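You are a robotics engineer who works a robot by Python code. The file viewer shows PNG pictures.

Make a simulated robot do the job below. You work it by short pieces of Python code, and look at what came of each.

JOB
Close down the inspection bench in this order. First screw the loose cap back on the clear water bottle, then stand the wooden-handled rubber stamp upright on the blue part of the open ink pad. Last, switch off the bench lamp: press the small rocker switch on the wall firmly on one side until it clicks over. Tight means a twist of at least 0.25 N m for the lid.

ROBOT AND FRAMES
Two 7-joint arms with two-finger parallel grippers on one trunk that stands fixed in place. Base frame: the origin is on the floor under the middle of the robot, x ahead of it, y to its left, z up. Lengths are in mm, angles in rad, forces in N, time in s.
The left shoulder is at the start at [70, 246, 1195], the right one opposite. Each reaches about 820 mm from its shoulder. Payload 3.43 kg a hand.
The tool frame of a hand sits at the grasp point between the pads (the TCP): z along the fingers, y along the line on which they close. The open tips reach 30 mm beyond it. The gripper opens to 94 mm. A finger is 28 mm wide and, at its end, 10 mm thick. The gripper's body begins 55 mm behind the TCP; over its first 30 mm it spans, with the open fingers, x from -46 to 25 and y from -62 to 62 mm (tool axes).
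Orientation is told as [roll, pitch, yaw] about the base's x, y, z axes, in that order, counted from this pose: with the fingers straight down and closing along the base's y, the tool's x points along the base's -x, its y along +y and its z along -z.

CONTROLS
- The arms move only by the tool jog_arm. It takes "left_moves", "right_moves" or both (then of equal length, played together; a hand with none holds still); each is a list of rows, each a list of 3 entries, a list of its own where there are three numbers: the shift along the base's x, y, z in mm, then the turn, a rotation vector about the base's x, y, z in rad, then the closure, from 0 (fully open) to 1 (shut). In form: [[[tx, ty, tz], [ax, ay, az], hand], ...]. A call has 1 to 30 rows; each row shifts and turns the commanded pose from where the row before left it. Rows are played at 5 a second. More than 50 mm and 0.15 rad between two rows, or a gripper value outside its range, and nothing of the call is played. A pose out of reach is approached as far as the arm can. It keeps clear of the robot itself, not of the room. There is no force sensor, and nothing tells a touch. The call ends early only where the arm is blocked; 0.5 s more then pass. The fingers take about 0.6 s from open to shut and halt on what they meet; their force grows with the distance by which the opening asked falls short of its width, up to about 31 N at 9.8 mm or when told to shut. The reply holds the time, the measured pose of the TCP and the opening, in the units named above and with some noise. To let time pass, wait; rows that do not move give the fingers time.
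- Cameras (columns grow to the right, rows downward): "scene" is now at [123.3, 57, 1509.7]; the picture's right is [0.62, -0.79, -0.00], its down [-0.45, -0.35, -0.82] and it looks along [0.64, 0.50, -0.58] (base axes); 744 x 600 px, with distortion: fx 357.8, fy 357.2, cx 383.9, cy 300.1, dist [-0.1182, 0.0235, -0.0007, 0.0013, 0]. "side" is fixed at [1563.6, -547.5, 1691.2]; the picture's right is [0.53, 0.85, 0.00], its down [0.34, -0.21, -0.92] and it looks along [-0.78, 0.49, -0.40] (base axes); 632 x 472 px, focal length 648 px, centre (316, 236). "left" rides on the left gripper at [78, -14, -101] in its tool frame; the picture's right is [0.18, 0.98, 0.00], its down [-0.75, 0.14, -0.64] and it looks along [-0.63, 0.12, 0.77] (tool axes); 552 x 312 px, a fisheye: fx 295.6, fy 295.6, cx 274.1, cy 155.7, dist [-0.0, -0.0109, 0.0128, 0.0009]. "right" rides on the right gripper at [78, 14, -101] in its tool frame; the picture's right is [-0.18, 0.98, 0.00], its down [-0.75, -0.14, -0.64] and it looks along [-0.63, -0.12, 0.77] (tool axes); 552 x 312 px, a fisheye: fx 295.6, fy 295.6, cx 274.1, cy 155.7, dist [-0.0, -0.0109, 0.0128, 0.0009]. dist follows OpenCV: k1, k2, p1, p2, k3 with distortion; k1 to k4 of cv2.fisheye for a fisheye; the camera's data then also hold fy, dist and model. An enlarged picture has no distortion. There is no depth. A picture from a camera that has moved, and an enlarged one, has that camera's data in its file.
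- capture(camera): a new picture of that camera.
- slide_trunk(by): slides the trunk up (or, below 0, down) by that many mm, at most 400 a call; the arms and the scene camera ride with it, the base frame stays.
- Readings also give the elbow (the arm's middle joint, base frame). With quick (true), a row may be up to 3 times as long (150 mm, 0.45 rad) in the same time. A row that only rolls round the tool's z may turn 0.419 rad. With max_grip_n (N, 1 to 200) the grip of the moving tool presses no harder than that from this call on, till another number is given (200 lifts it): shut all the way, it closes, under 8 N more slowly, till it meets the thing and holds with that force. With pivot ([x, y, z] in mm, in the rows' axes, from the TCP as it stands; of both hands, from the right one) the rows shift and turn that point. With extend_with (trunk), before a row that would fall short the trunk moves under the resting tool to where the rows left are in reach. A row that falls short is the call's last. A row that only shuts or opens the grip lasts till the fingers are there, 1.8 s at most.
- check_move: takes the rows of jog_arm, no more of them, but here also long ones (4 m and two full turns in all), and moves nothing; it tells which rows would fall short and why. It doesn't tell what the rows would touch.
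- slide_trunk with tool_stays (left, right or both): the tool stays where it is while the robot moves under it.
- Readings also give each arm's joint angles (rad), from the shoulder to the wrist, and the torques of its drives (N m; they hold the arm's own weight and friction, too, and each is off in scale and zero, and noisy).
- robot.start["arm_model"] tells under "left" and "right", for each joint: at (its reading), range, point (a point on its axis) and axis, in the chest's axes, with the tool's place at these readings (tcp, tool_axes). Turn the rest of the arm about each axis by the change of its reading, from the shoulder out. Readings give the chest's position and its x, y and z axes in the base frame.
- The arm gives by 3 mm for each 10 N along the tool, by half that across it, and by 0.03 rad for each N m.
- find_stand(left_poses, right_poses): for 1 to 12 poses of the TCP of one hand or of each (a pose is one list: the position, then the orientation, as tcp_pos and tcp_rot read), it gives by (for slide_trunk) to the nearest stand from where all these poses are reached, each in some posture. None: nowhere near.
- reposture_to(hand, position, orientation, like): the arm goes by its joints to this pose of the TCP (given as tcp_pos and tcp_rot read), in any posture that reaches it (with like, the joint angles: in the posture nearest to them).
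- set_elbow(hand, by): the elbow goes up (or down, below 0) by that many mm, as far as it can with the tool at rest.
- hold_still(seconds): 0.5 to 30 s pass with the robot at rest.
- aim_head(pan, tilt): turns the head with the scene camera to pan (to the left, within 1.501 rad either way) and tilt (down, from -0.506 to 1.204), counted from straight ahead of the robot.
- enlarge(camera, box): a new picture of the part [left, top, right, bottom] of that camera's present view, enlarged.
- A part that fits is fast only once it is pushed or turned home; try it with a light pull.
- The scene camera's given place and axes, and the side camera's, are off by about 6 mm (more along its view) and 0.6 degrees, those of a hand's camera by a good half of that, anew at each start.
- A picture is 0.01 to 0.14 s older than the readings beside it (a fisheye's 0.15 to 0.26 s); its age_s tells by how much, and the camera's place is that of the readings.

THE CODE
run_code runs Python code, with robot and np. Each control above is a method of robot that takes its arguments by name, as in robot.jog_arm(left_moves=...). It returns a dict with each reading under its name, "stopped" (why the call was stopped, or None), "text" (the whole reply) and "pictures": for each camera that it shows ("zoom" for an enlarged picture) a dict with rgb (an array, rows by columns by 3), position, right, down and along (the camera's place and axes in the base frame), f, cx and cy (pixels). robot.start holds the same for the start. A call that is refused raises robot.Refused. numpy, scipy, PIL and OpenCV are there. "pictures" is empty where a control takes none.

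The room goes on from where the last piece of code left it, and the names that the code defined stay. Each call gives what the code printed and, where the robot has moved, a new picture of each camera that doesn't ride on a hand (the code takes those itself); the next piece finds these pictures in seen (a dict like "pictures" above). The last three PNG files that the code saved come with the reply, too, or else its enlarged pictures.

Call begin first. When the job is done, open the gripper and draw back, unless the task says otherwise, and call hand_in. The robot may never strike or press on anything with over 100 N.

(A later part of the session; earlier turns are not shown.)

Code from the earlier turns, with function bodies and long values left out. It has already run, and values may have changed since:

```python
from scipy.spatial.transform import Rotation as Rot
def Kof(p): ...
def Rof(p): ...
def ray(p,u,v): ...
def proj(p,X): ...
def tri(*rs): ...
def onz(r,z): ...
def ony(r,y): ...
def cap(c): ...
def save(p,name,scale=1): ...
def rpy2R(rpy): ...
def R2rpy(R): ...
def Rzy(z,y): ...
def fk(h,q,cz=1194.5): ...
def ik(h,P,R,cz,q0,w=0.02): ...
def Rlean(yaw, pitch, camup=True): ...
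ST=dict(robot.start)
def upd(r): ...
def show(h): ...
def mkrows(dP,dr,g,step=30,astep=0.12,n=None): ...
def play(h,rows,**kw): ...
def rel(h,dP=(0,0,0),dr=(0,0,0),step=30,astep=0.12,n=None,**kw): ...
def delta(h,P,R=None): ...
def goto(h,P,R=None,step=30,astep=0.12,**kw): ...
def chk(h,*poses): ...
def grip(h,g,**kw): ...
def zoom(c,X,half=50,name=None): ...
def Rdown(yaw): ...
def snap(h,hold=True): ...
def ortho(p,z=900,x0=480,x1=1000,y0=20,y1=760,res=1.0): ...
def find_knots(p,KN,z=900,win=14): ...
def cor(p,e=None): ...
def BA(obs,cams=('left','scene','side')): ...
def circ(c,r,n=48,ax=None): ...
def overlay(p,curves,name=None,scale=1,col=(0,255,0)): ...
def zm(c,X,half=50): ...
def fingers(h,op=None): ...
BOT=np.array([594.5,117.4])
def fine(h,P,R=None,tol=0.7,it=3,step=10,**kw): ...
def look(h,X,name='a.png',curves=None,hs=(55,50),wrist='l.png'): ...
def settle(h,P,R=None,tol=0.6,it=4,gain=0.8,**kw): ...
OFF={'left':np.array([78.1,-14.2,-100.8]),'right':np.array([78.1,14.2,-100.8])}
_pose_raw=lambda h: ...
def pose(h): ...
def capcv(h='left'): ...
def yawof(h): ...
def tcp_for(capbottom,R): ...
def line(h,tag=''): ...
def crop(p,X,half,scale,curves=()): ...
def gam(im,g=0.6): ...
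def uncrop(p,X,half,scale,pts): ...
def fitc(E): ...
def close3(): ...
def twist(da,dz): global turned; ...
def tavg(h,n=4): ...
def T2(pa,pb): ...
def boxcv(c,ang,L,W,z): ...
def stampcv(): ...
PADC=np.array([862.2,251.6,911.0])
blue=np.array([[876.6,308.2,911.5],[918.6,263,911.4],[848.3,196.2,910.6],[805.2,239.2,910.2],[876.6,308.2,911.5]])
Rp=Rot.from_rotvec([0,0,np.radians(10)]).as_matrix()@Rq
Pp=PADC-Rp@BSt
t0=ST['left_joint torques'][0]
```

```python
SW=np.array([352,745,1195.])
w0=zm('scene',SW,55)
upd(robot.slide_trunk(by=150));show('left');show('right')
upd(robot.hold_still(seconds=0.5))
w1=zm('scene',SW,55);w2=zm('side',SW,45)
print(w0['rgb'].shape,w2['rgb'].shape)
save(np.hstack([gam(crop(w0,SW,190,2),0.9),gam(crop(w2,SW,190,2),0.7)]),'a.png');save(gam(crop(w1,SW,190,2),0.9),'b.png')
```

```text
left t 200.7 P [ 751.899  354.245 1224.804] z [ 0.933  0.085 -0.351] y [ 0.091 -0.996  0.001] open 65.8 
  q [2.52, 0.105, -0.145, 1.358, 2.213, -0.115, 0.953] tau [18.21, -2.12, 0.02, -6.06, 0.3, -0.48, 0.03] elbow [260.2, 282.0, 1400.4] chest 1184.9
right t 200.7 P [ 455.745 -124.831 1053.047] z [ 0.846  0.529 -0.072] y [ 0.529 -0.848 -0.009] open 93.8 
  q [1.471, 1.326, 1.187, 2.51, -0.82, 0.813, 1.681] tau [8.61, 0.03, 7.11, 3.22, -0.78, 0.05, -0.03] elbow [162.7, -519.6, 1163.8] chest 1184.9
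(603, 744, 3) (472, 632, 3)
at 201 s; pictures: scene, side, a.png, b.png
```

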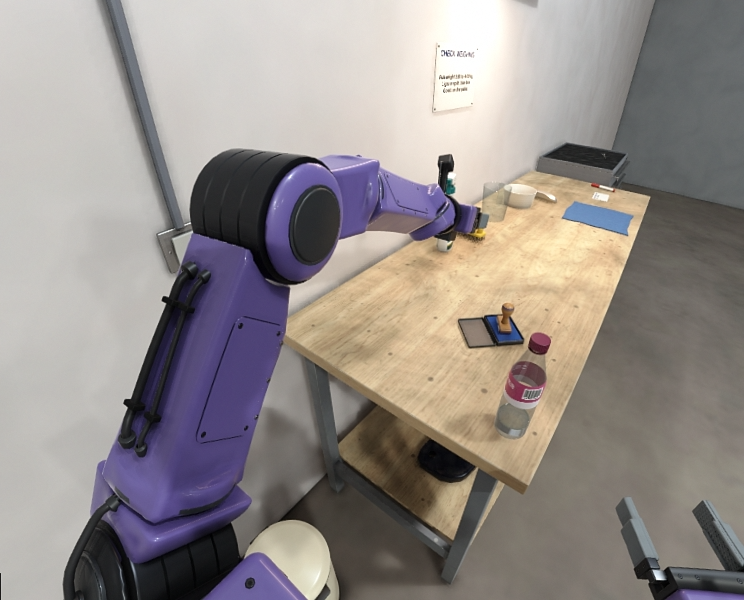

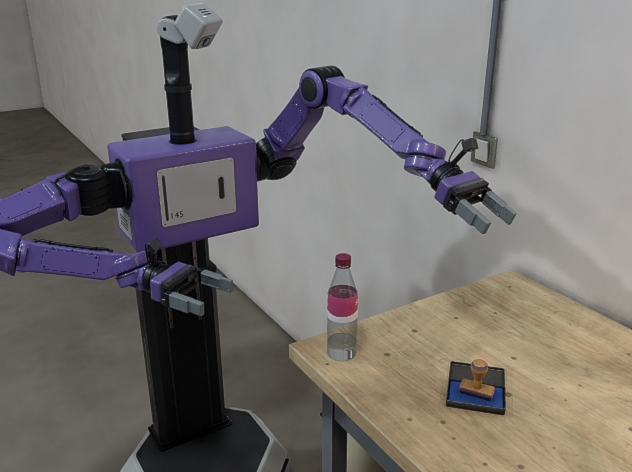

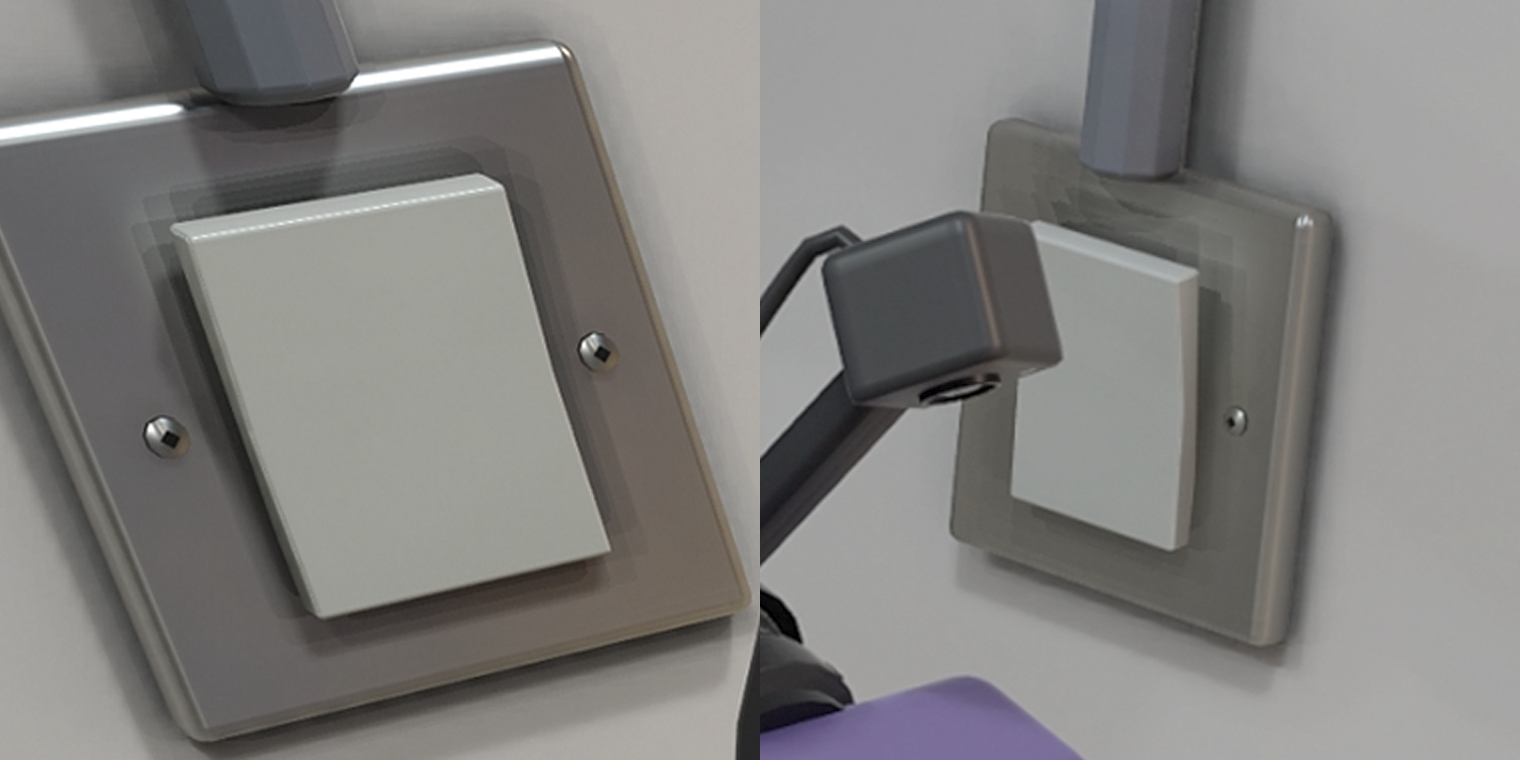

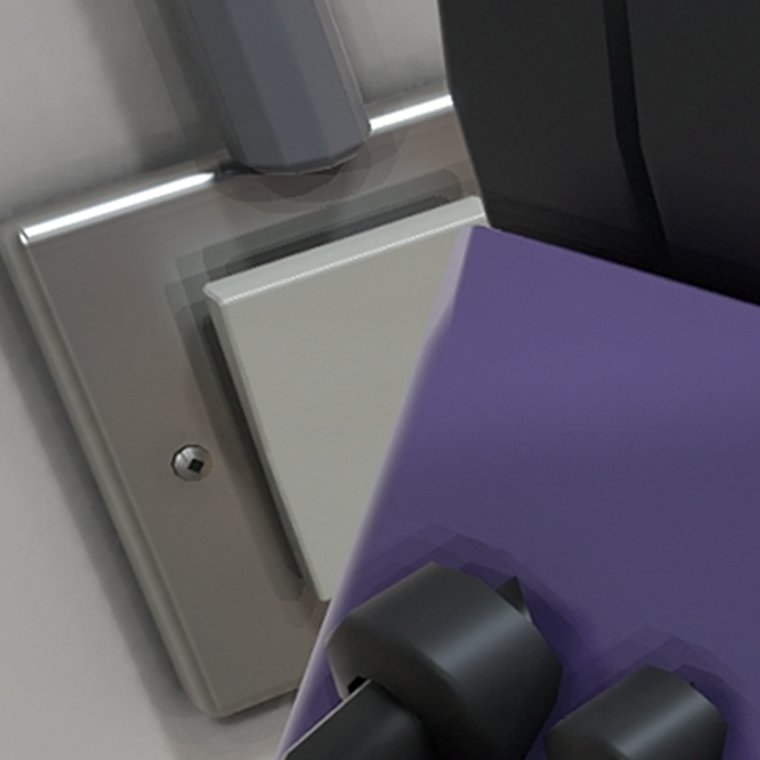

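```python
def T3(pa,pb):
    return tri(ray(cor(w0),*uncrop(w0,SW,190,2,[pa])[0]),ray(cor(w2),*uncrop(w2,SW,190,2,[np.array(pb)-[760,0]])[0]))
for n,pa,pb in [('top front R',(502,186),(1181,282)),('top back R',(481,173),(1198,269)),('bot front R',(610,550),(1175,549)),('bot front L',(326,618),(1011,495)),('screw R',(599,353),(1233,422)),('plate TR',(563,52),(1301,222)),('plate BR',(745,598),(1255,638)),('plate BL',(208,728),(952,532)),('mid R',(553,368),(1180,415))]:
    print(n,T3(pa,pb))
```

```text
top front R (array([ 372.693,  731.062, 1221.072]), [0.3, 0.3])
top back R (array([ 372.176,  735.799, 1222.567]), [0.6, 0.6])
bot front R (array([ 372.578,  737.363, 1166.915]), [0.5, 0.5])
bot front L (array([ 329.776,  736.006, 1166.908]), [0.5, 0.5])
screw R (array([ 381.593,  739.682, 1194.343]), [0.4, 0.4])
plate TR (array([ 391.403,  741.35 , 1235.607]), [0.4, 0.4])
plate BR (array([ 391.755,  741.247, 1153.827]), [0.2, 0.2])
plate BL (array([ 310.453,  740.727, 1153.923]), [0.1, 0.1])
mid R (array([ 372.547,  734.853, 1194.427]), [0.2, 0.2])
at 201 s; pictures: none, as the robot has not moved
```

```python
RW1=Rzy([0,1,0],[0,0,1]);RW2=Rzy([0,1,0],[0,0,-1]);print(RW1[:,0],RW2[:,0])
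pre=[351,620,1214]
w=[([640,470,1230],Rlean(0.6,0.2)),([470,580,1220],Rlean(1.2,0.0))]
for RW in (RW1,RW2,Rlean(np.pi/2,0.25)):
    chk('left',*w,(pre,RW),([351,712,1214],RW))
    q=np.array(ST['left_joint angles']);cz=ST['chest position'][2]
    for P,R in w+[(pre,RW),([351,712,1214],RW)]:
        q,e=ik('left',np.array(P,float),R,cz,q)
    print(q,e,fk('left',q,cz)[2][3])
```

```text
[-1.  0.  0.] [ 1. -0.  0.]
left hand would fall short: row 1, 2, 3, 4 (row 1: the arm would meet the robot's body; short by 67.0 mm and 0.227 rad; another posture of the arm reaches the last pose; with extend_with the robot looks for a place from which the rows are in reach)
[ 1.929 -0.295 -1.449  1.913  2.862  0.053  3.002] 33.510320276088606 [ 338.561  190.263 1281.618]
left hand would fall short: row 1, 2, 3, 4 (row 1: the arm would meet the robot's body; short by 67.0 mm and 0.227 rad; another posture of the arm reaches the last pose; with extend_with the robot looks for a place from which the rows are in reach)
[ 2.372 -0.11  -1.023  1.976  0.966  0.701  1.157] 1.768249792923203e-06 [ 283.132  239.728 1382.791]
left hand would fall short: row 1, 2, 3, 4 (row 1: the arm would meet the robot's body; short by 67.0 mm and 0.227 rad; another posture of the arm reaches the last pose; with extend_with the robot looks for a place from which the rows are in reach)
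[ 2.467 -0.123 -1.062  1.933  1.393  0.38   2.384] 3.6122284372435546e-06 [ 262.678  236.534 1402.646]
at 201 s; pictures: scene, side
```

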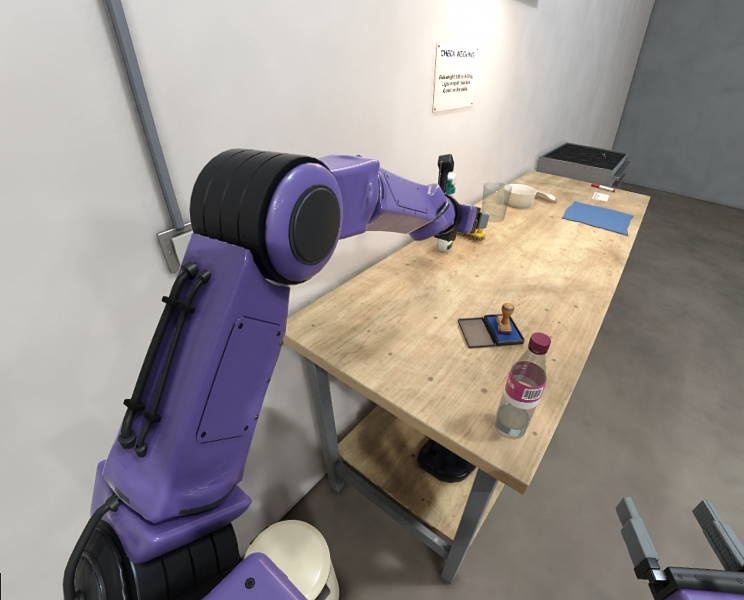

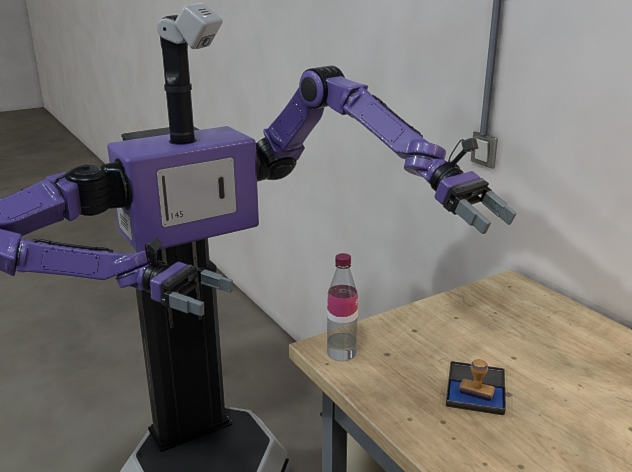

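```python
cz=ST['chest position'][2]
rng=np.random.default_rng(0)
for nm,RW in (('RW1',RW1),('RW2',RW2)):
    seen_=[]
    for i in range(14):
        q0=np.array([rng.uniform(-0.3,1),rng.uniform(0,0.8),rng.uniform(-1.2,0),2,rng.uniform(-2.5,2.5),rng.choice([-1,1]),rng.uniform(-2,2)])
        q,e=ik('left',np.array([351,690,1214.]),RW,cz,q0)
        if e<0.5: print(nm,q,fk('left',q,cz)[2][3].round())
r=upd(robot.set_elbow(hand='left',by=-200));show('left')
```

```text
RW1 [ 1.83  -0.379 -1.441  2.037 -2.138 -0.17   2.017] [ 341.  167. 1253.]
RW1 [ 1.706 -0.388 -1.544  2.037  0.285  0.095 -0.457] [ 347.  164. 1222.]
RW1 [-1.071  1.271 -1.896  2.037 -0.861  2.182  2.171] [  23.  531. 1149.]
RW1 [ 2.193 -0.28  -1.148  2.037 -1.799 -0.503  1.589] [ 309.  192. 1342.]
RW1 [ 2.3   -0.228 -1.065  2.037  1.048  0.615 -1.915] [ 294.  206. 1366.]
RW1 [ 1.34  -0.345 -1.845  2.037 -1.261  0.323  1.22 ] [ 346.  175. 1128.]
RW1 [ 1.724 -0.387 -1.529  2.037  0.431  0.101 -0.618] [ 346.  164. 1226.]
RW1 [ 1.624 -0.387 -1.612  2.037 -0.474  0.101  0.353] [ 349.  164. 1201.]
RW1 [ 1.608 -0.387 -1.625  2.037 -0.591  0.108  0.477] [ 349.  165. 1197.]
RW1 [ 2.117 -0.31  -1.208  2.037 -1.822 -0.428  1.631] [ 318.  184. 1324.]
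RW1 [ 0.564  0.164 -2.404  2.037 -1.356  1.204  1.56 ] [240. 313. 958.]
RW1 [ 1.614 -0.387 -1.62   2.037 -0.555  0.105  0.438] [ 349.  165. 1198.]
RW2 [ 1.532 -0.381 -1.688  2.037  2.266 -0.158  0.945] [ 350.  166. 1178.]
RW2 [ 1.831 -0.379 -1.441  2.037  0.918  0.17   1.931] [ 341.  167. 1253.]
RW2 [ 2.024 -0.34  -1.284  2.037  1.1    0.338  1.532] [ 327.  176. 1301.]
RW2 [ 0.972 -0.185 -2.134  2.037  2.131 -0.697  1.782] [ 318.  218. 1035.]
RW2 [ 1.627 -0.387 -1.61   2.037 -0.456  0.1   -2.808] [ 349.  164. 1202.]
RW2 [ 1.7   -0.388 -1.549  2.037 -2.862 -0.094 -0.353] [ 347.  164. 1220.]
RW2 [ 1.849 -0.376 -1.426  2.037 -2.091 -0.185 -1.177] [ 340.  167. 1258.]
RW2 [ 1.758 -0.386 -1.501  2.037 -2.433 -0.119 -0.807] [ 345.  165. 1235.]
RW2 [ 1.7   -0.388 -1.549  2.037 -2.862 -0.094 -0.353] [ 347.  164. 1220.]
RW2 [ 1.92  -0.365 -1.368  2.037 -1.967 -0.244 -1.319] [ 336.  170. 1275.]
RW2 [ 1.826 -0.379 -1.445  2.037 -2.152 -0.166 -1.11 ] [ 342.  166. 1252.]
RW2 [ 2.237 -0.261 -1.114  2.037  1.073  0.548  1.29 ] [ 303.  197. 1352.]
RW2 [ 1.724 -0.387 -1.529  2.037 -2.662 -0.101 -0.564] [ 346.  164. 1226.]
RW2 [ 1.7   -0.388 -1.549  2.037 -2.862 -0.094 -0.353] [ 347.  164. 1220.]
left t 202.7 P [ 750.839  354.937 1226.084] z [ 0.933  0.085 -0.35 ] y [ 0.09  -0.996 -0.   ] open 65.8 
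  q [2.33, -0.323, -0.702, 1.36, 2.173, -0.553, 1.815] tau [18.81, -0.35, -3.71, -4.63, 0.56, 0.29, 0.03] elbow [291.3, 168.2, 1362.5] chest 1184.2
at 203 s; pictures: scene, side
```

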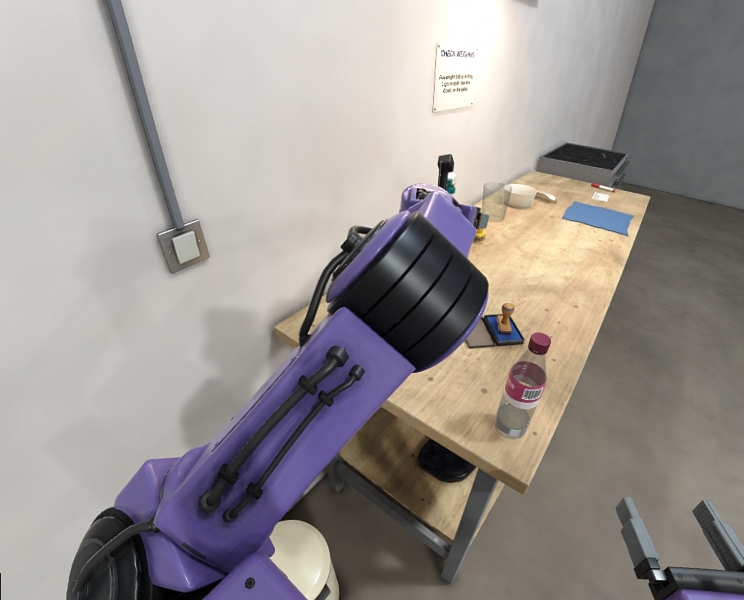

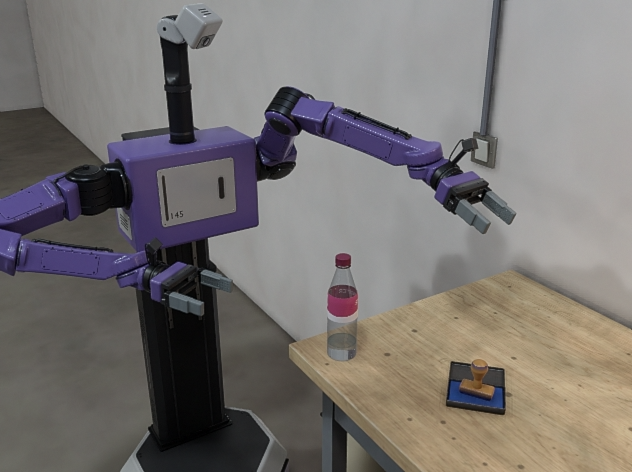

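```python
def Rw(yaw,roll): 
    z=np.array([np.cos(yaw),np.sin(yaw),0]);return Rot.from_rotvec(z*roll).as_matrix()@Rlean(yaw,0)
print(Rw(np.pi/2,np.pi/2)[:,0])
for ye in (1.57,1.35):
  for roll in (np.pi/2,0,-np.pi/2):
    print(ye,roll,end=': ')
    chk('left',([720,500,1230],Rw(0.4,roll*0.4)),([560,620,1220],Rw(0.9,roll*0.8)),([351,660,1214],Rw(ye,roll)),([351,712,1214],Rw(ye,roll)))
```

```text
[ 1. -0.  0.]
1.57 1.5707963267948966: left hand would fall short: row 1, 2, 3, 4 (row 1: the arm would meet the robot's body; short by 52.0 mm and 0.244 rad; another posture of the arm reaches the last pose; with extend_with the robot looks for a place from which the rows are in reach)
1.57 0: left hand would fall short: row 1, 2, 3, 4 (row 1: the arm would meet the robot's body; short by 58.0 mm and 0.192 rad; another posture of the arm reaches the last pose; with extend_with the robot looks for a place from which the rows are in reach)
1.57 -1.5707963267948966: left hand would fall short: row 1, 2, 3, 4 (row 1: joint 5 at its end (1 is at the shoulder); short by 67.0 mm and 0.367 rad; another posture of the arm reaches the last pose; with extend_with the robot looks for a place from which the rows are in reach)
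1.35 1.5707963267948966: left hand would fall short: row 1, 2, 3, 4 (row 1: the arm would meet the robot's body; short by 52.0 mm and 0.244 rad; another posture of the arm reaches the last pose; with extend_with the robot looks for a place from which the rows are in reach)
1.35 0: left hand would fall short: row 1, 2, 3, 4 (row 1: the arm would meet the robot's body; short by 58.0 mm and 0.192 rad; another posture of the arm reaches the last pose; with extend_with the robot looks for a place from which the rows are in reach)
1.35 -1.5707963267948966: left hand would fall short: row 1, 2, 3, 4 (row 1: joint 5 at its end (1 is at the shoulder); short by 67.0 mm and 0.367 rad; another posture of the arm reaches the last pose; with extend_with the robot looks for a place from which the rows are in reach)
at 203 s; pictures: scene, side
```

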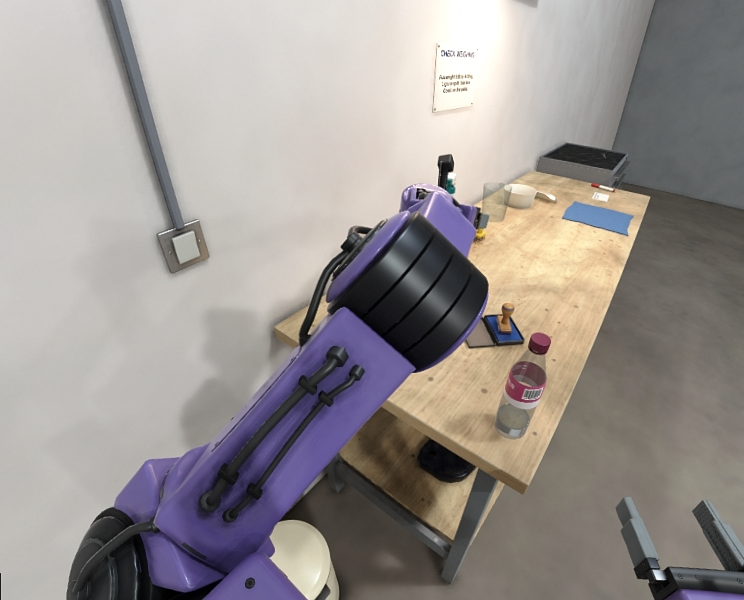

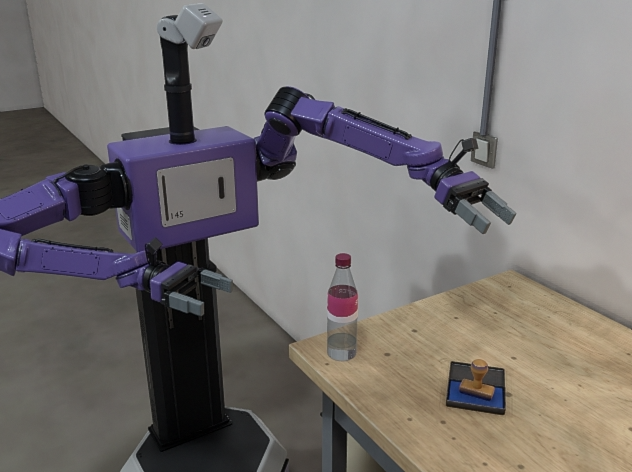

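```python
cz=ST['chest position'][2];qa=np.array(ST['left_joint angles'])
Pm=np.array([470,560,1240.]);Rm=Rw(1.1,np.pi/2)
for seed in ([2.55,0.05,-0.7,2.0,0.9,0.8,1.0],[2.7,0.3,-0.4,2.0,0.9,0.9,1.0]):
    qm,e=ik('left',Pm,Rm,cz,np.array(seed));print(qm,e)
    for t in np.linspace(0,1,7):
        P,R,pts=fk('left',qa+(qm-qa)*t,cz);print('  tip',(P+R[:,2]*30).round(),'cam',(P+R@OFF['left']).round(),'elbow',pts[3].round())
    qe,e=ik('left',np.array([351,705,1214.]),RW2,cz,qm);print('end',qe,e,fk('left',qe,cz)[2][3])
```

```text
[ 2.768 -0.226 -0.58   2.155  0.649  0.877  1.074] 1.726439881310071e-06
  tip [ 779.  356. 1216.] cam [ 683.  362. 1335.] elbow [ 289.  173. 1361.]
  tip [ 731.  433. 1198.] cam [ 653.  394. 1325.] elbow [ 276.  177. 1377.]
  tip [ 673.  496. 1191.] cam [ 622.  419. 1313.] elbow [ 263.  181. 1392.]
  tip [ 614.  543. 1194.] cam [ 589.  435. 1299.] elbow [ 248.  185. 1406.]
  tip [ 560.  574. 1206.] cam [ 556.  443. 1285.] elbow [ 232.  189. 1419.]
  tip [ 516.  588. 1222.] cam [ 525.  443. 1270.] elbow [ 215.  193. 1431.]
  tip [ 484.  587. 1240.] cam [ 494.  435. 1254.] elbow [ 197.  197. 1441.]
end [ 2.6    0.031 -0.863  1.995  0.832  0.962  0.918] 1.5727310906920542e-06 [ 235.29   277.769 1421.633]
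[ 2.856 -0.081 -0.499  2.155  0.596  1.013  0.901] 1.4338646419301475e-06
  tip [ 779.  356. 1216.] cam [ 683.  362. 1335.] elbow [ 289.  173. 1361.]
  tip [ 728.  442. 1201.] cam [ 651.  401. 1327.] elbow [ 275.  183. 1381.]
  tip [ 667.  509. 1194.] cam [ 618.  430. 1316.] elbow [ 259.  194. 1400.]
  tip [ 606.  556. 1196.] cam [ 584.  446. 1301.] elbow [ 240.  205. 1416.]
  tip [ 553.  584. 1206.] cam [ 552.  453. 1285.] elbow [ 221.  215. 1431.]
  tip [ 512.  594. 1222.] cam [ 522.  448. 1269.] elbow [ 199.  226. 1444.]
  tip [ 484.  587. 1240.] cam [ 494.  435. 1254.] elbow [ 177.  237. 1455.]
end [ 2.71   0.132 -0.794  1.995  0.738  1.101  0.792] 1.1012825119661357e-06 [ 207.49   305.505 1433.769]
at 203 s; pictures: none, as the robot has not moved
```

```python
grip('left',1.0,max_grip_n=200)
Pm=np.array([480,580,1230.])
qm,e=ik('left',Pm,Rm,cz,np.array([2.62,0.15,-0.6,2.0,0.9,0.85,1.0]));print(qm,e)
r=upd(robot.reposture_to(hand='left',position=Pm.tolist(),orientation=R2rpy(Rm).tolist(),like=qm.tolist()));show('left')
for ye in (1.571,1.4):
    chk('left',([360,660,1214],Rw(ye,np.pi/2)),([351,712,1214],Rw(ye,np.pi/2)))
```

```text
[ 2.744 -0.109 -0.574  2.092  0.582  0.94   1.029] 1.7155307780599282e-06
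left t 206.1 P [ 479.819  580.256 1229.853] z [0.456 0.89  0.002] y [-0.001  0.003 -1.   ] open 0.0 
  q [2.717, -0.145, -0.597, 2.096, 0.581, 0.913, 1.082] tau [12.02, -2.99, -2.21, -4.46, -0.07, 0.75, 0.04] elbow [210.0, 221.8, 1440.9] chest 1185.2
every row is in reach
every row is in reach
at 206 s; pictures: scene, side
```

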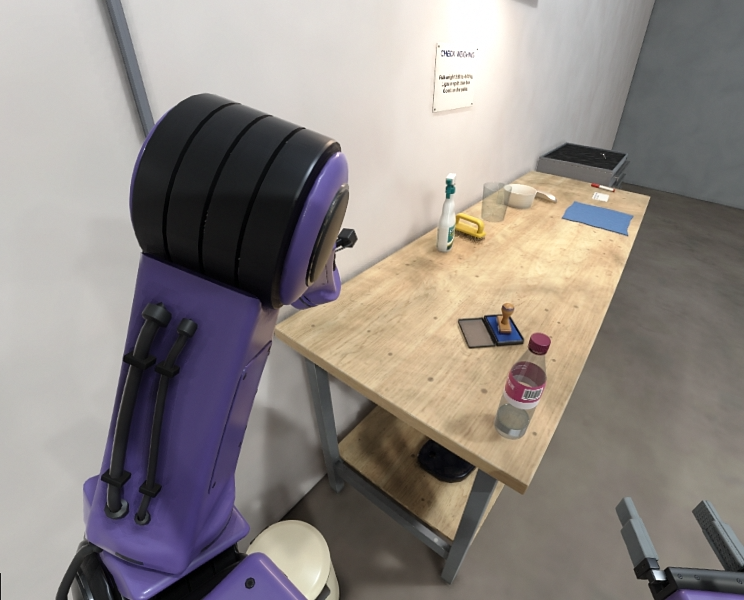

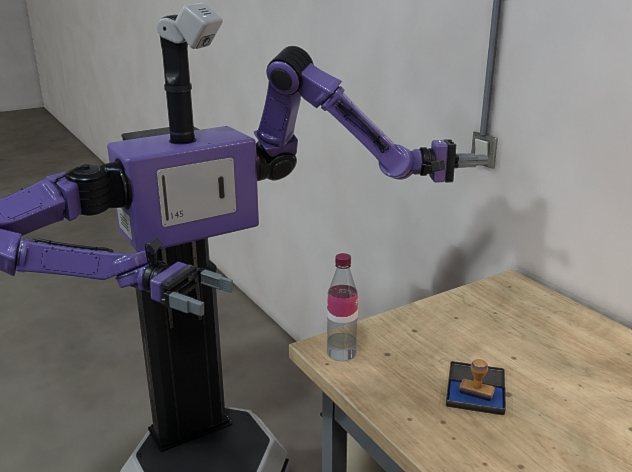

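```python
RW=Rw(np.pi/2,np.pi/2)
goto('left',[355,660,1215],RW,step=15,astep=0.08);show('left')
goto('left',[351,681,1215],RW,step=8);upd(robot.hold_still(seconds=0.5));show('left')
rock=np.array([[372.7,731.1,1221.1],[372.5,734.9,1194.4],[372.6,737.2,1166.9],[329.8,736.4,1166.9],[329.8,734.4,1194.4],[329.9,730.6,1221.1],[372.7,731.1,1221.1]])
def swlook():
    b=zm('side',[351,720,1200],45);l=robot.enlarge(camera='left',box=[150,0,400,200])['pictures']['zoom'];l['cam']='left'
    save(gam(overlay(b,[rock]+fingers('left',0),scale=1.6),0.75),'a.png');overlay(l,[rock]+fingers('left',0),'l.png',1.6)
swlook()
Sbefore=cap('scene');Dbefore=cap('side')
```

```text
left t 208.6 P [ 354.873  660.225 1215.612] z [-0.003  1.     0.002] y [ 0.002  0.002 -1.   ] open 0.0 
  q [2.644, -0.073, -0.784, 2.101, 0.906, 1.021, 0.873] tau [10.26, -4.09, -2.55, -4.15, -0.13, 0.72, -0.01] elbow [225.5, 244.8, 1427.8] chest 1185.2
left t 210.0 P [ 351.393  680.191 1214.013] z [-0.001  1.     0.   ] y [ 0.003  0.    -1.   ] open 0.0 
  q [2.63, -0.021, -0.819, 2.063, 0.857, 1.005, 0.897] tau [10.29, -4.33, -2.33, -4.77, -0.18, 0.65, 0.02] elbow [230.6, 262.2, 1426.9] chest 1185.2
at 210 s; pictures: scene, side, a.png, l.png
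```

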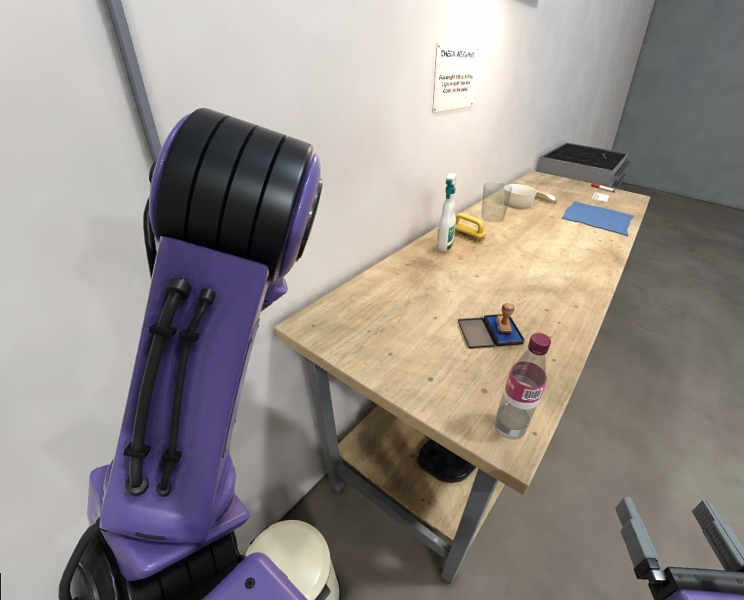

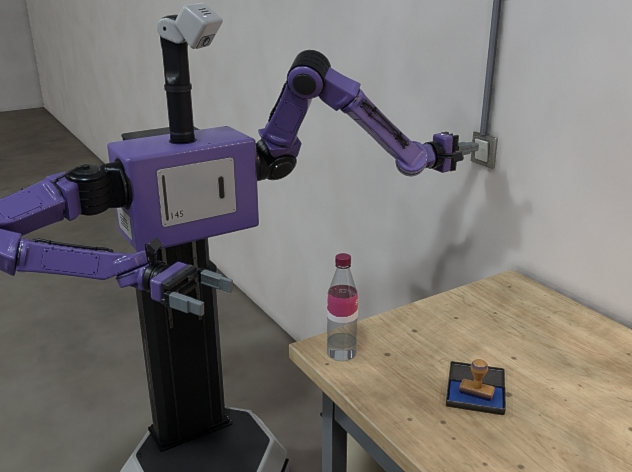

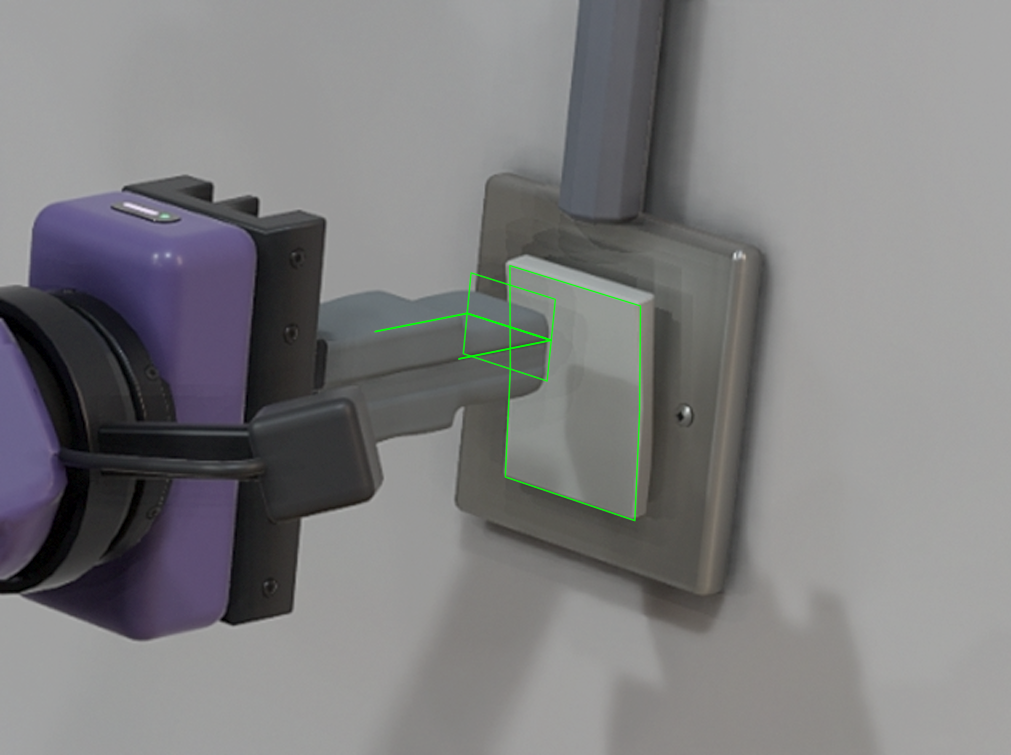

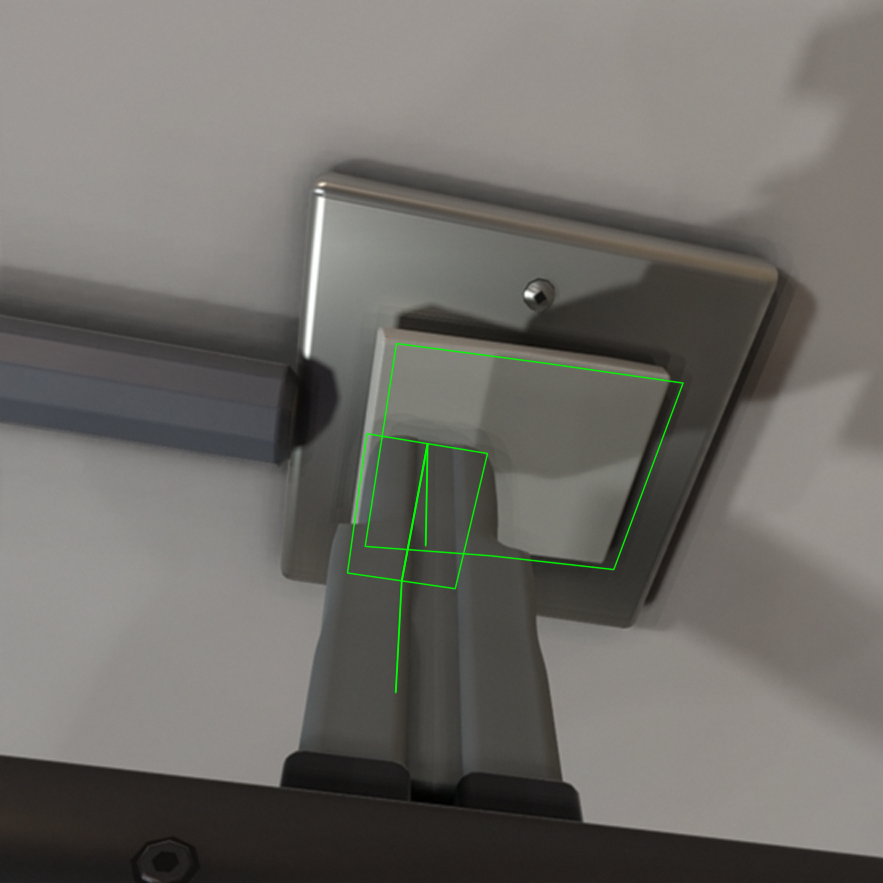

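```python
def lamp():
    s=cap('scene')['rgb'].astype(float);return round(s[5:40,470:520].mean(),1),round(s[215:260,500:560].mean(),1),round(s[20:120,20:90].mean(),1)
def jac(h):
    q=np.array(ST[h+'_joint angles']);P0=fk(h,q)[0]
    return np.array([(fk(h,q+np.eye(7)[i]*1e-4)[0]-P0)/1e-4/1000 for i in range(7)])
rel('left',[0,8,3],step=4);rel('left',[0,8,0],step=4);upd(robot.hold_still(seconds=0.5));line('left');print(lamp())
tau0=np.array(ST['left_joint torques']);J=jac('left');L0=lamp()
for i in range(10):
    rel('left',[0,1.6,0]);upd(robot.hold_still(seconds=0.5))
    F=np.linalg.lstsq(J,np.array(ST['left_joint torques'])-tau0,rcond=None)[0];Lm=lamp()
    print(i,pose('left')[0].round(1),ST['left_tcp_pos'],'F',F.round(1),Lm)
    if F[1]>14 or Lm[0]<L0[0]-25: break
swlook()
```

```text
[ 351.7  696.4 1217.4] raw [350.9, 696.4, 1217.8] tau [10.93, -5.26, -2.34, -4.47, -0.15, 0.67, -0.03] op 0.0
(np.float64(246.8), np.float64(205.0), np.float64(203.3))
0 [ 350.9  699.  1217.9] [350.9, 698.2, 1217.6] F [-0.1  0.   0.2] (np.float64(246.8), np.float64(205.0), np.float64(203.2))
1 [ 350.8  700.1 1216.4] [351.9, 699.9, 1216.2] F [-0.1 -0.2  0.6] (np.float64(246.7), np.float64(205.0), np.float64(203.2))
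2 [ 351.1  703.6 1217.5] [349.1, 702.1, 1218.1] F [-0.6 -0.6 -0.2] (np.float64(246.7), np.float64(205.0), np.float64(203.2))
3 [ 350.1  703.3 1217.9] [351.3, 703.2, 1217.8] F [ 0.2  0.5 -0. ] (np.float64(206.4), np.float64(161.0), np.float64(202.5))
at 218 s; pictures: scene, side, a.png, l.png
```

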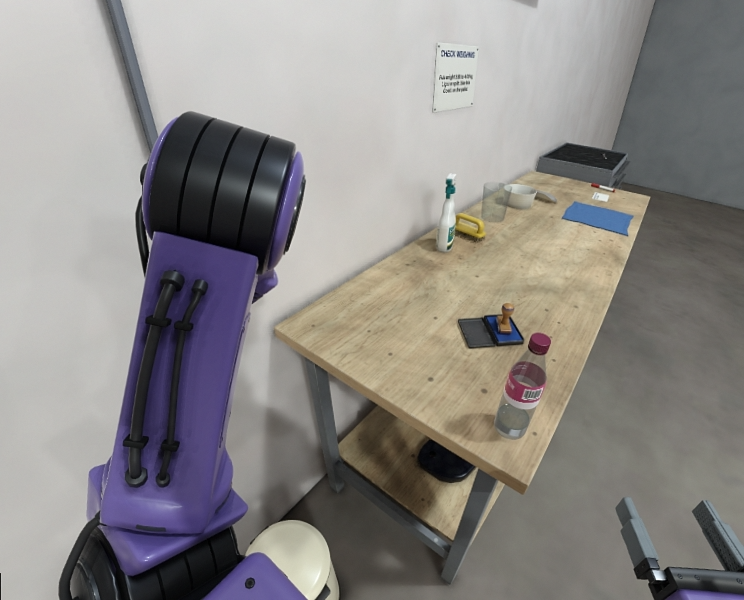

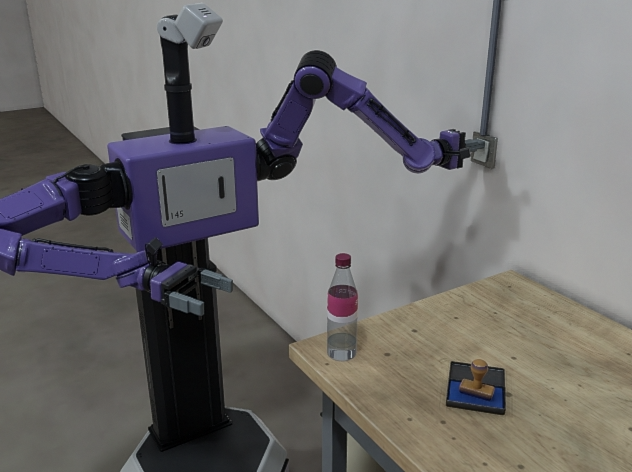

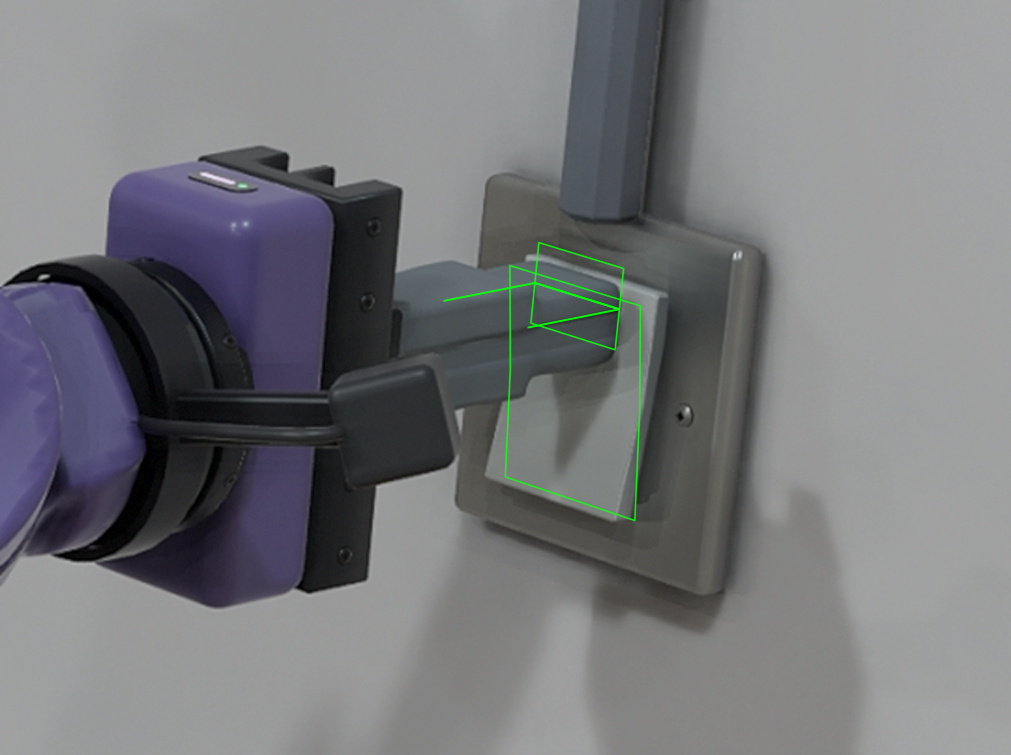

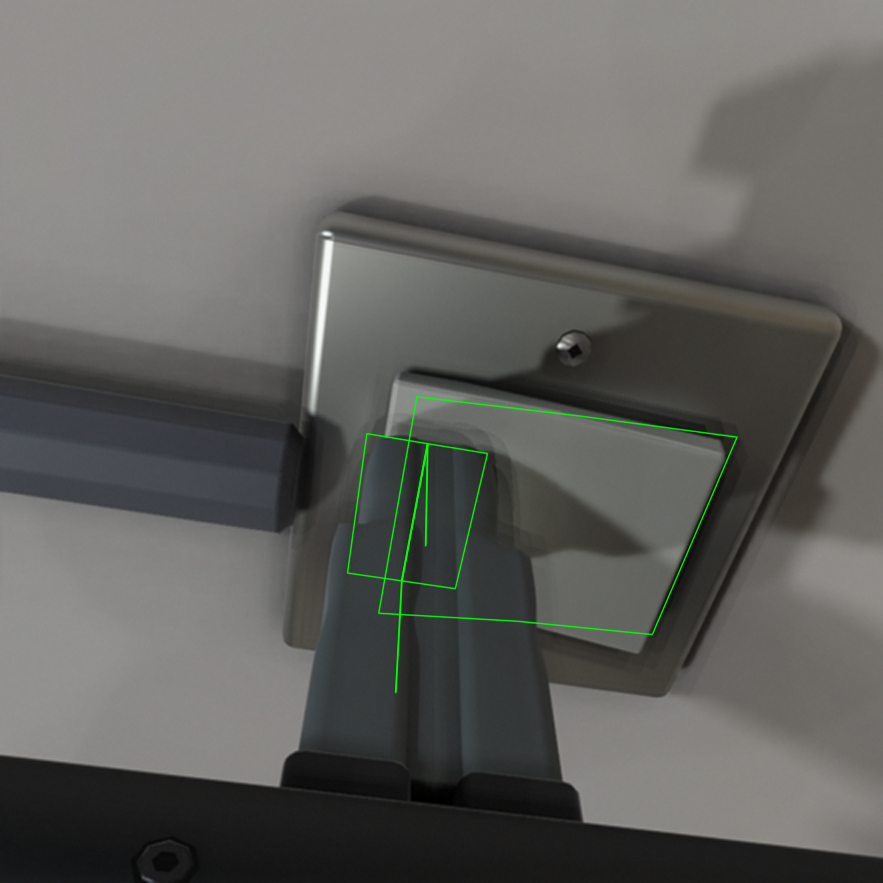

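```python
for i in range(5):
    rel('left',[0,1.3,0]);upd(robot.hold_still(seconds=0.5))
    F=np.linalg.lstsq(J,np.array(ST['left_joint torques'])-tau0,rcond=None)[0]
    print(i,ST['left_tcp_pos'],'F',F.round(1),lamp())
    if F[1]>4: break
rel('left',[0,-45,0],step=9);show('left')
chk('left',([470,580,1235],Rm))
goto('left',[470,580,1235],Rm,step=15,astep=0.08);grip('left',0.0);show('left')
upd(robot.hold_still(seconds=3));print(lamp())
b=zm('side',[351,735,1195],45);save(gam(overlay(b,[rock],scale=1.4),0.75),'a.png')
a,b,l=look('left',PADC+[0,0,25],name='b.png',curves=[blue],hs=(55,50),wrist=None)
a,b,l=look('left',np.r_[BOT,1020],name='c.png',curves=[circ(np.r_[BOT,898],32)],hs=(85,80),wrist=None)
```

```text
0 [351.6, 704.7, 1218.0] F [-0.1  0.5  0. ] (np.float64(206.4), np.float64(161.0), np.float64(202.5))
1 [351.6, 705.0, 1217.9] F [0.5 1.5 1.4] (np.float64(206.4), np.float64(161.0), np.float64(202.5))
2 [351.6, 705.2, 1218.0] F [0.5 1.9 1.6] (np.float64(206.4), np.float64(161.2), np.float64(202.5))
3 [350.3, 706.1, 1218.2] F [1.3 5.4 1.8] (np.float64(206.3), np.float64(161.1), np.float64(202.6))
left t 223.9 P [ 351.315  664.882 1216.232] z [-0.001  1.    -0.002] y [ 0.003 -0.002 -1.   ] open 0.0 
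  q [2.648, -0.068, -0.798, 2.103, 0.894, 1.007, 0.883] tau [10.09, -4.13, -2.41, -4.57, -0.15, 0.61, 0.02] elbow [226.3, 249.7, 1431.9] chest 1185.9
every row is in reach
left t 227.6 P [ 470.587  579.649 1236.593] z [ 0.454  0.891 -0.003] y [-0.002 -0.002 -1.   ] open 94.2 
  q [2.768, -0.143, -0.597, 2.128, 0.572, 0.908, 1.063] tau [11.0, -2.77, -1.96, -4.68, -0.03, 0.75, 0.02] elbow [198.7, 218.0, 1445.2] chest 1185.3
(np.float64(206.4), np.float64(161.1), np.float64(202.5))
at 231 s; pictures: scene, side, a.png, b.png, c.png
```

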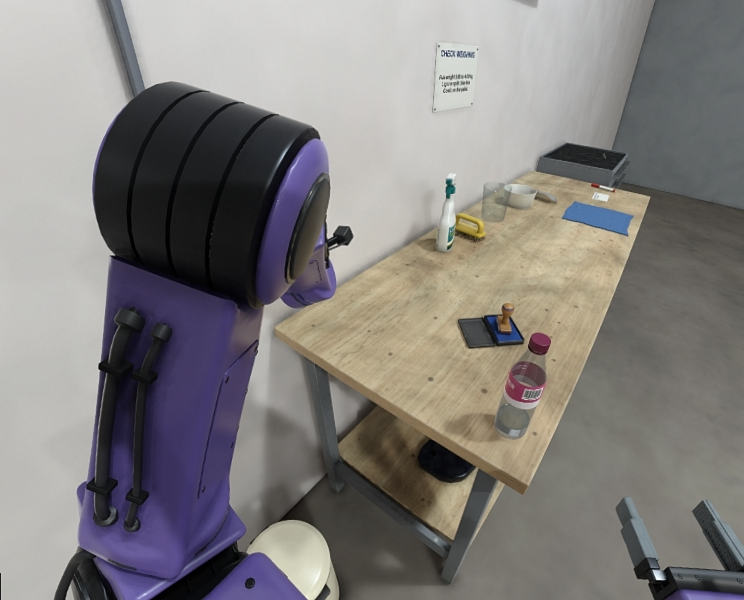

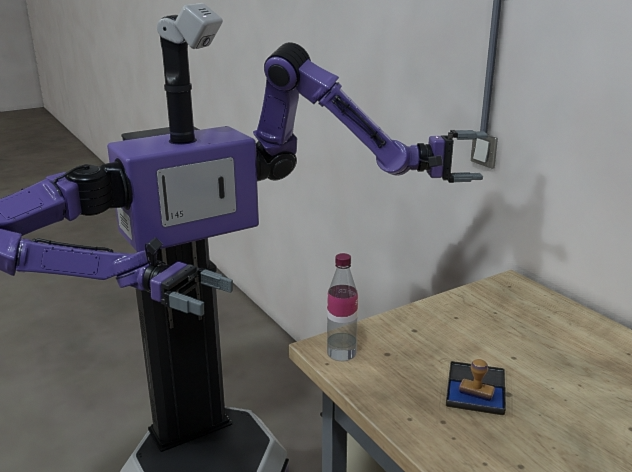

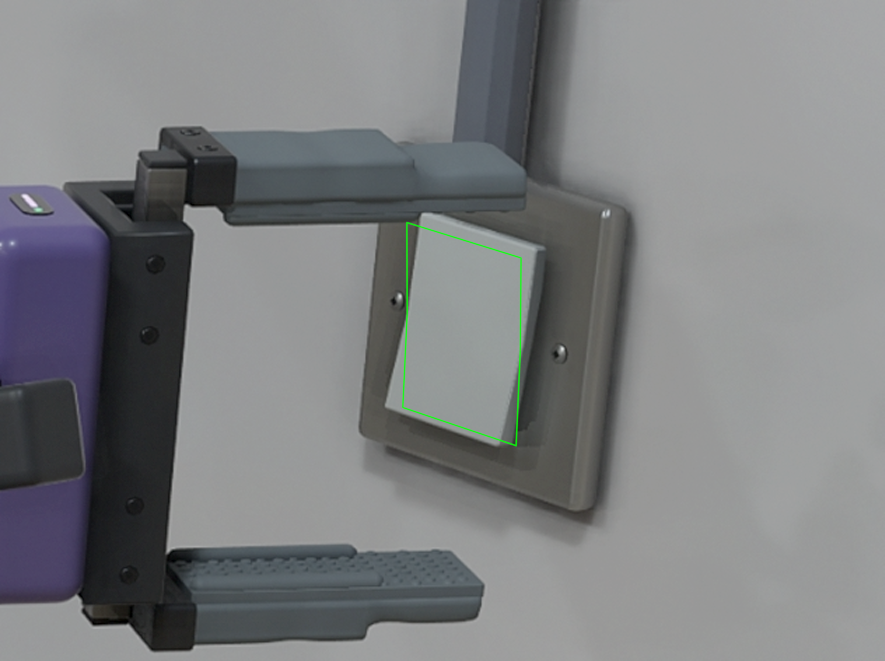

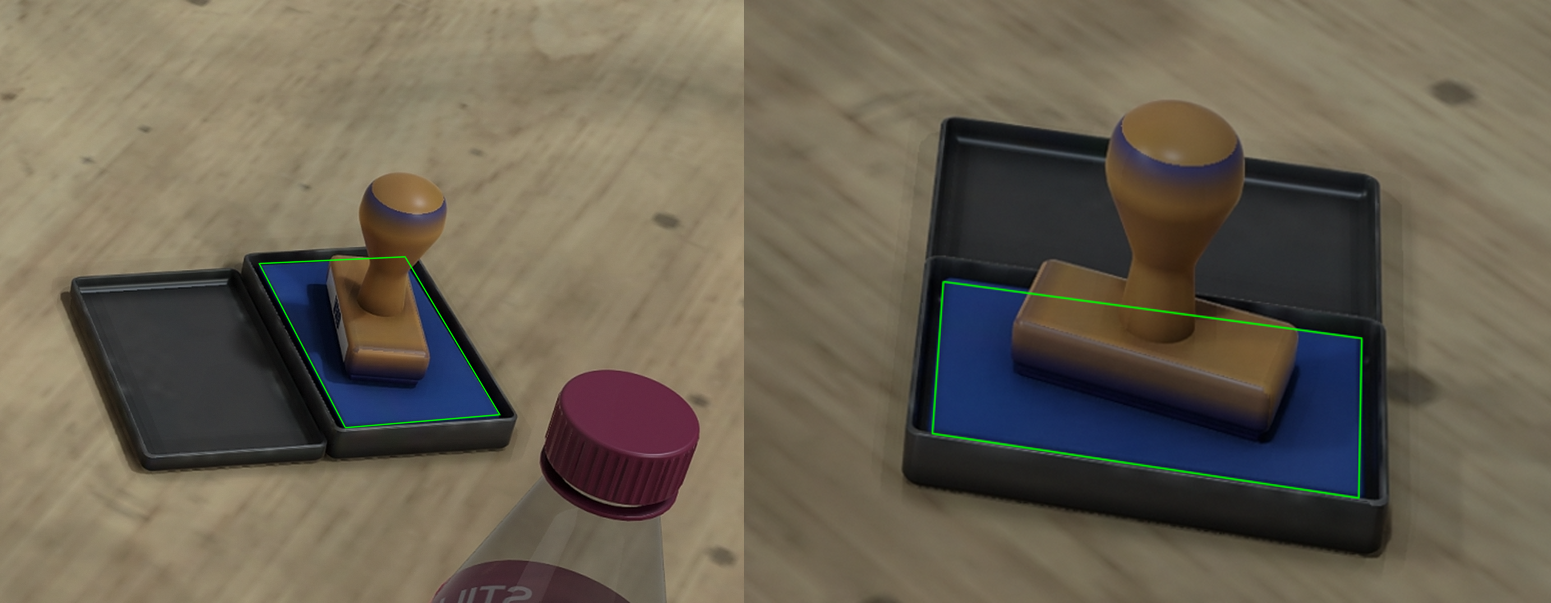

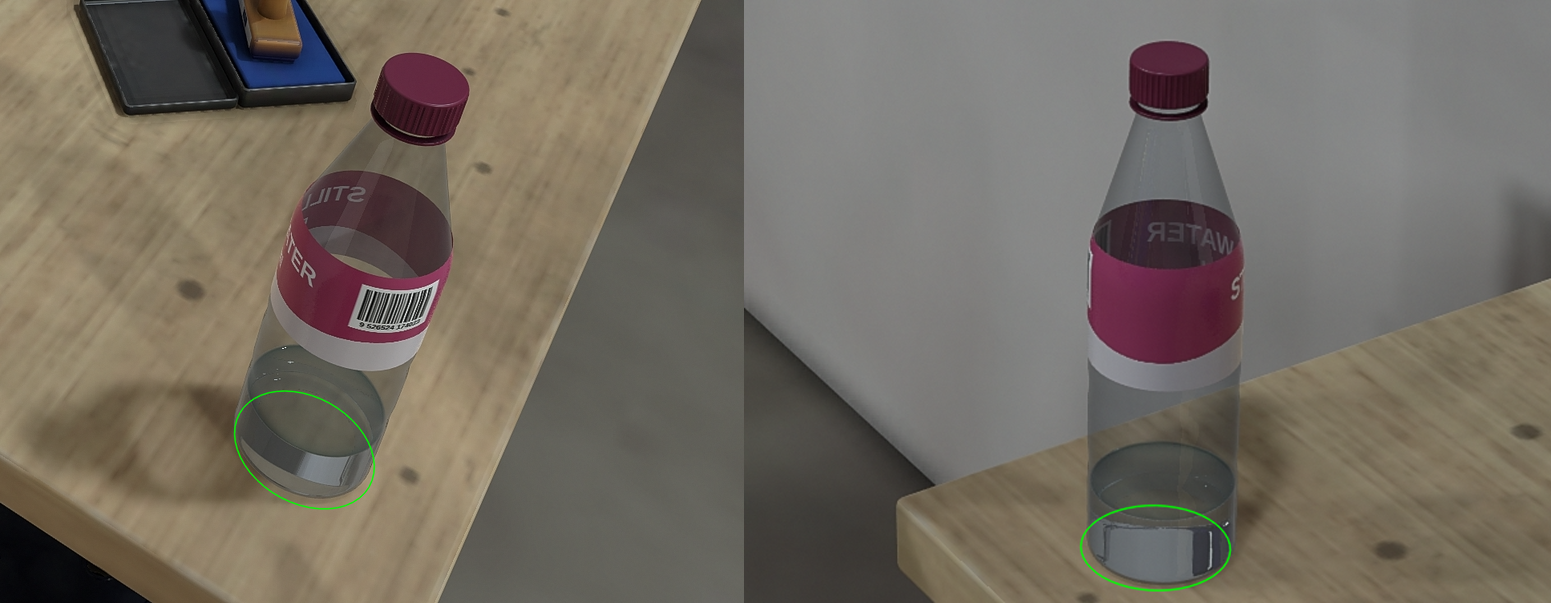

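Request:
hand_in()

```text
Handed in.
```

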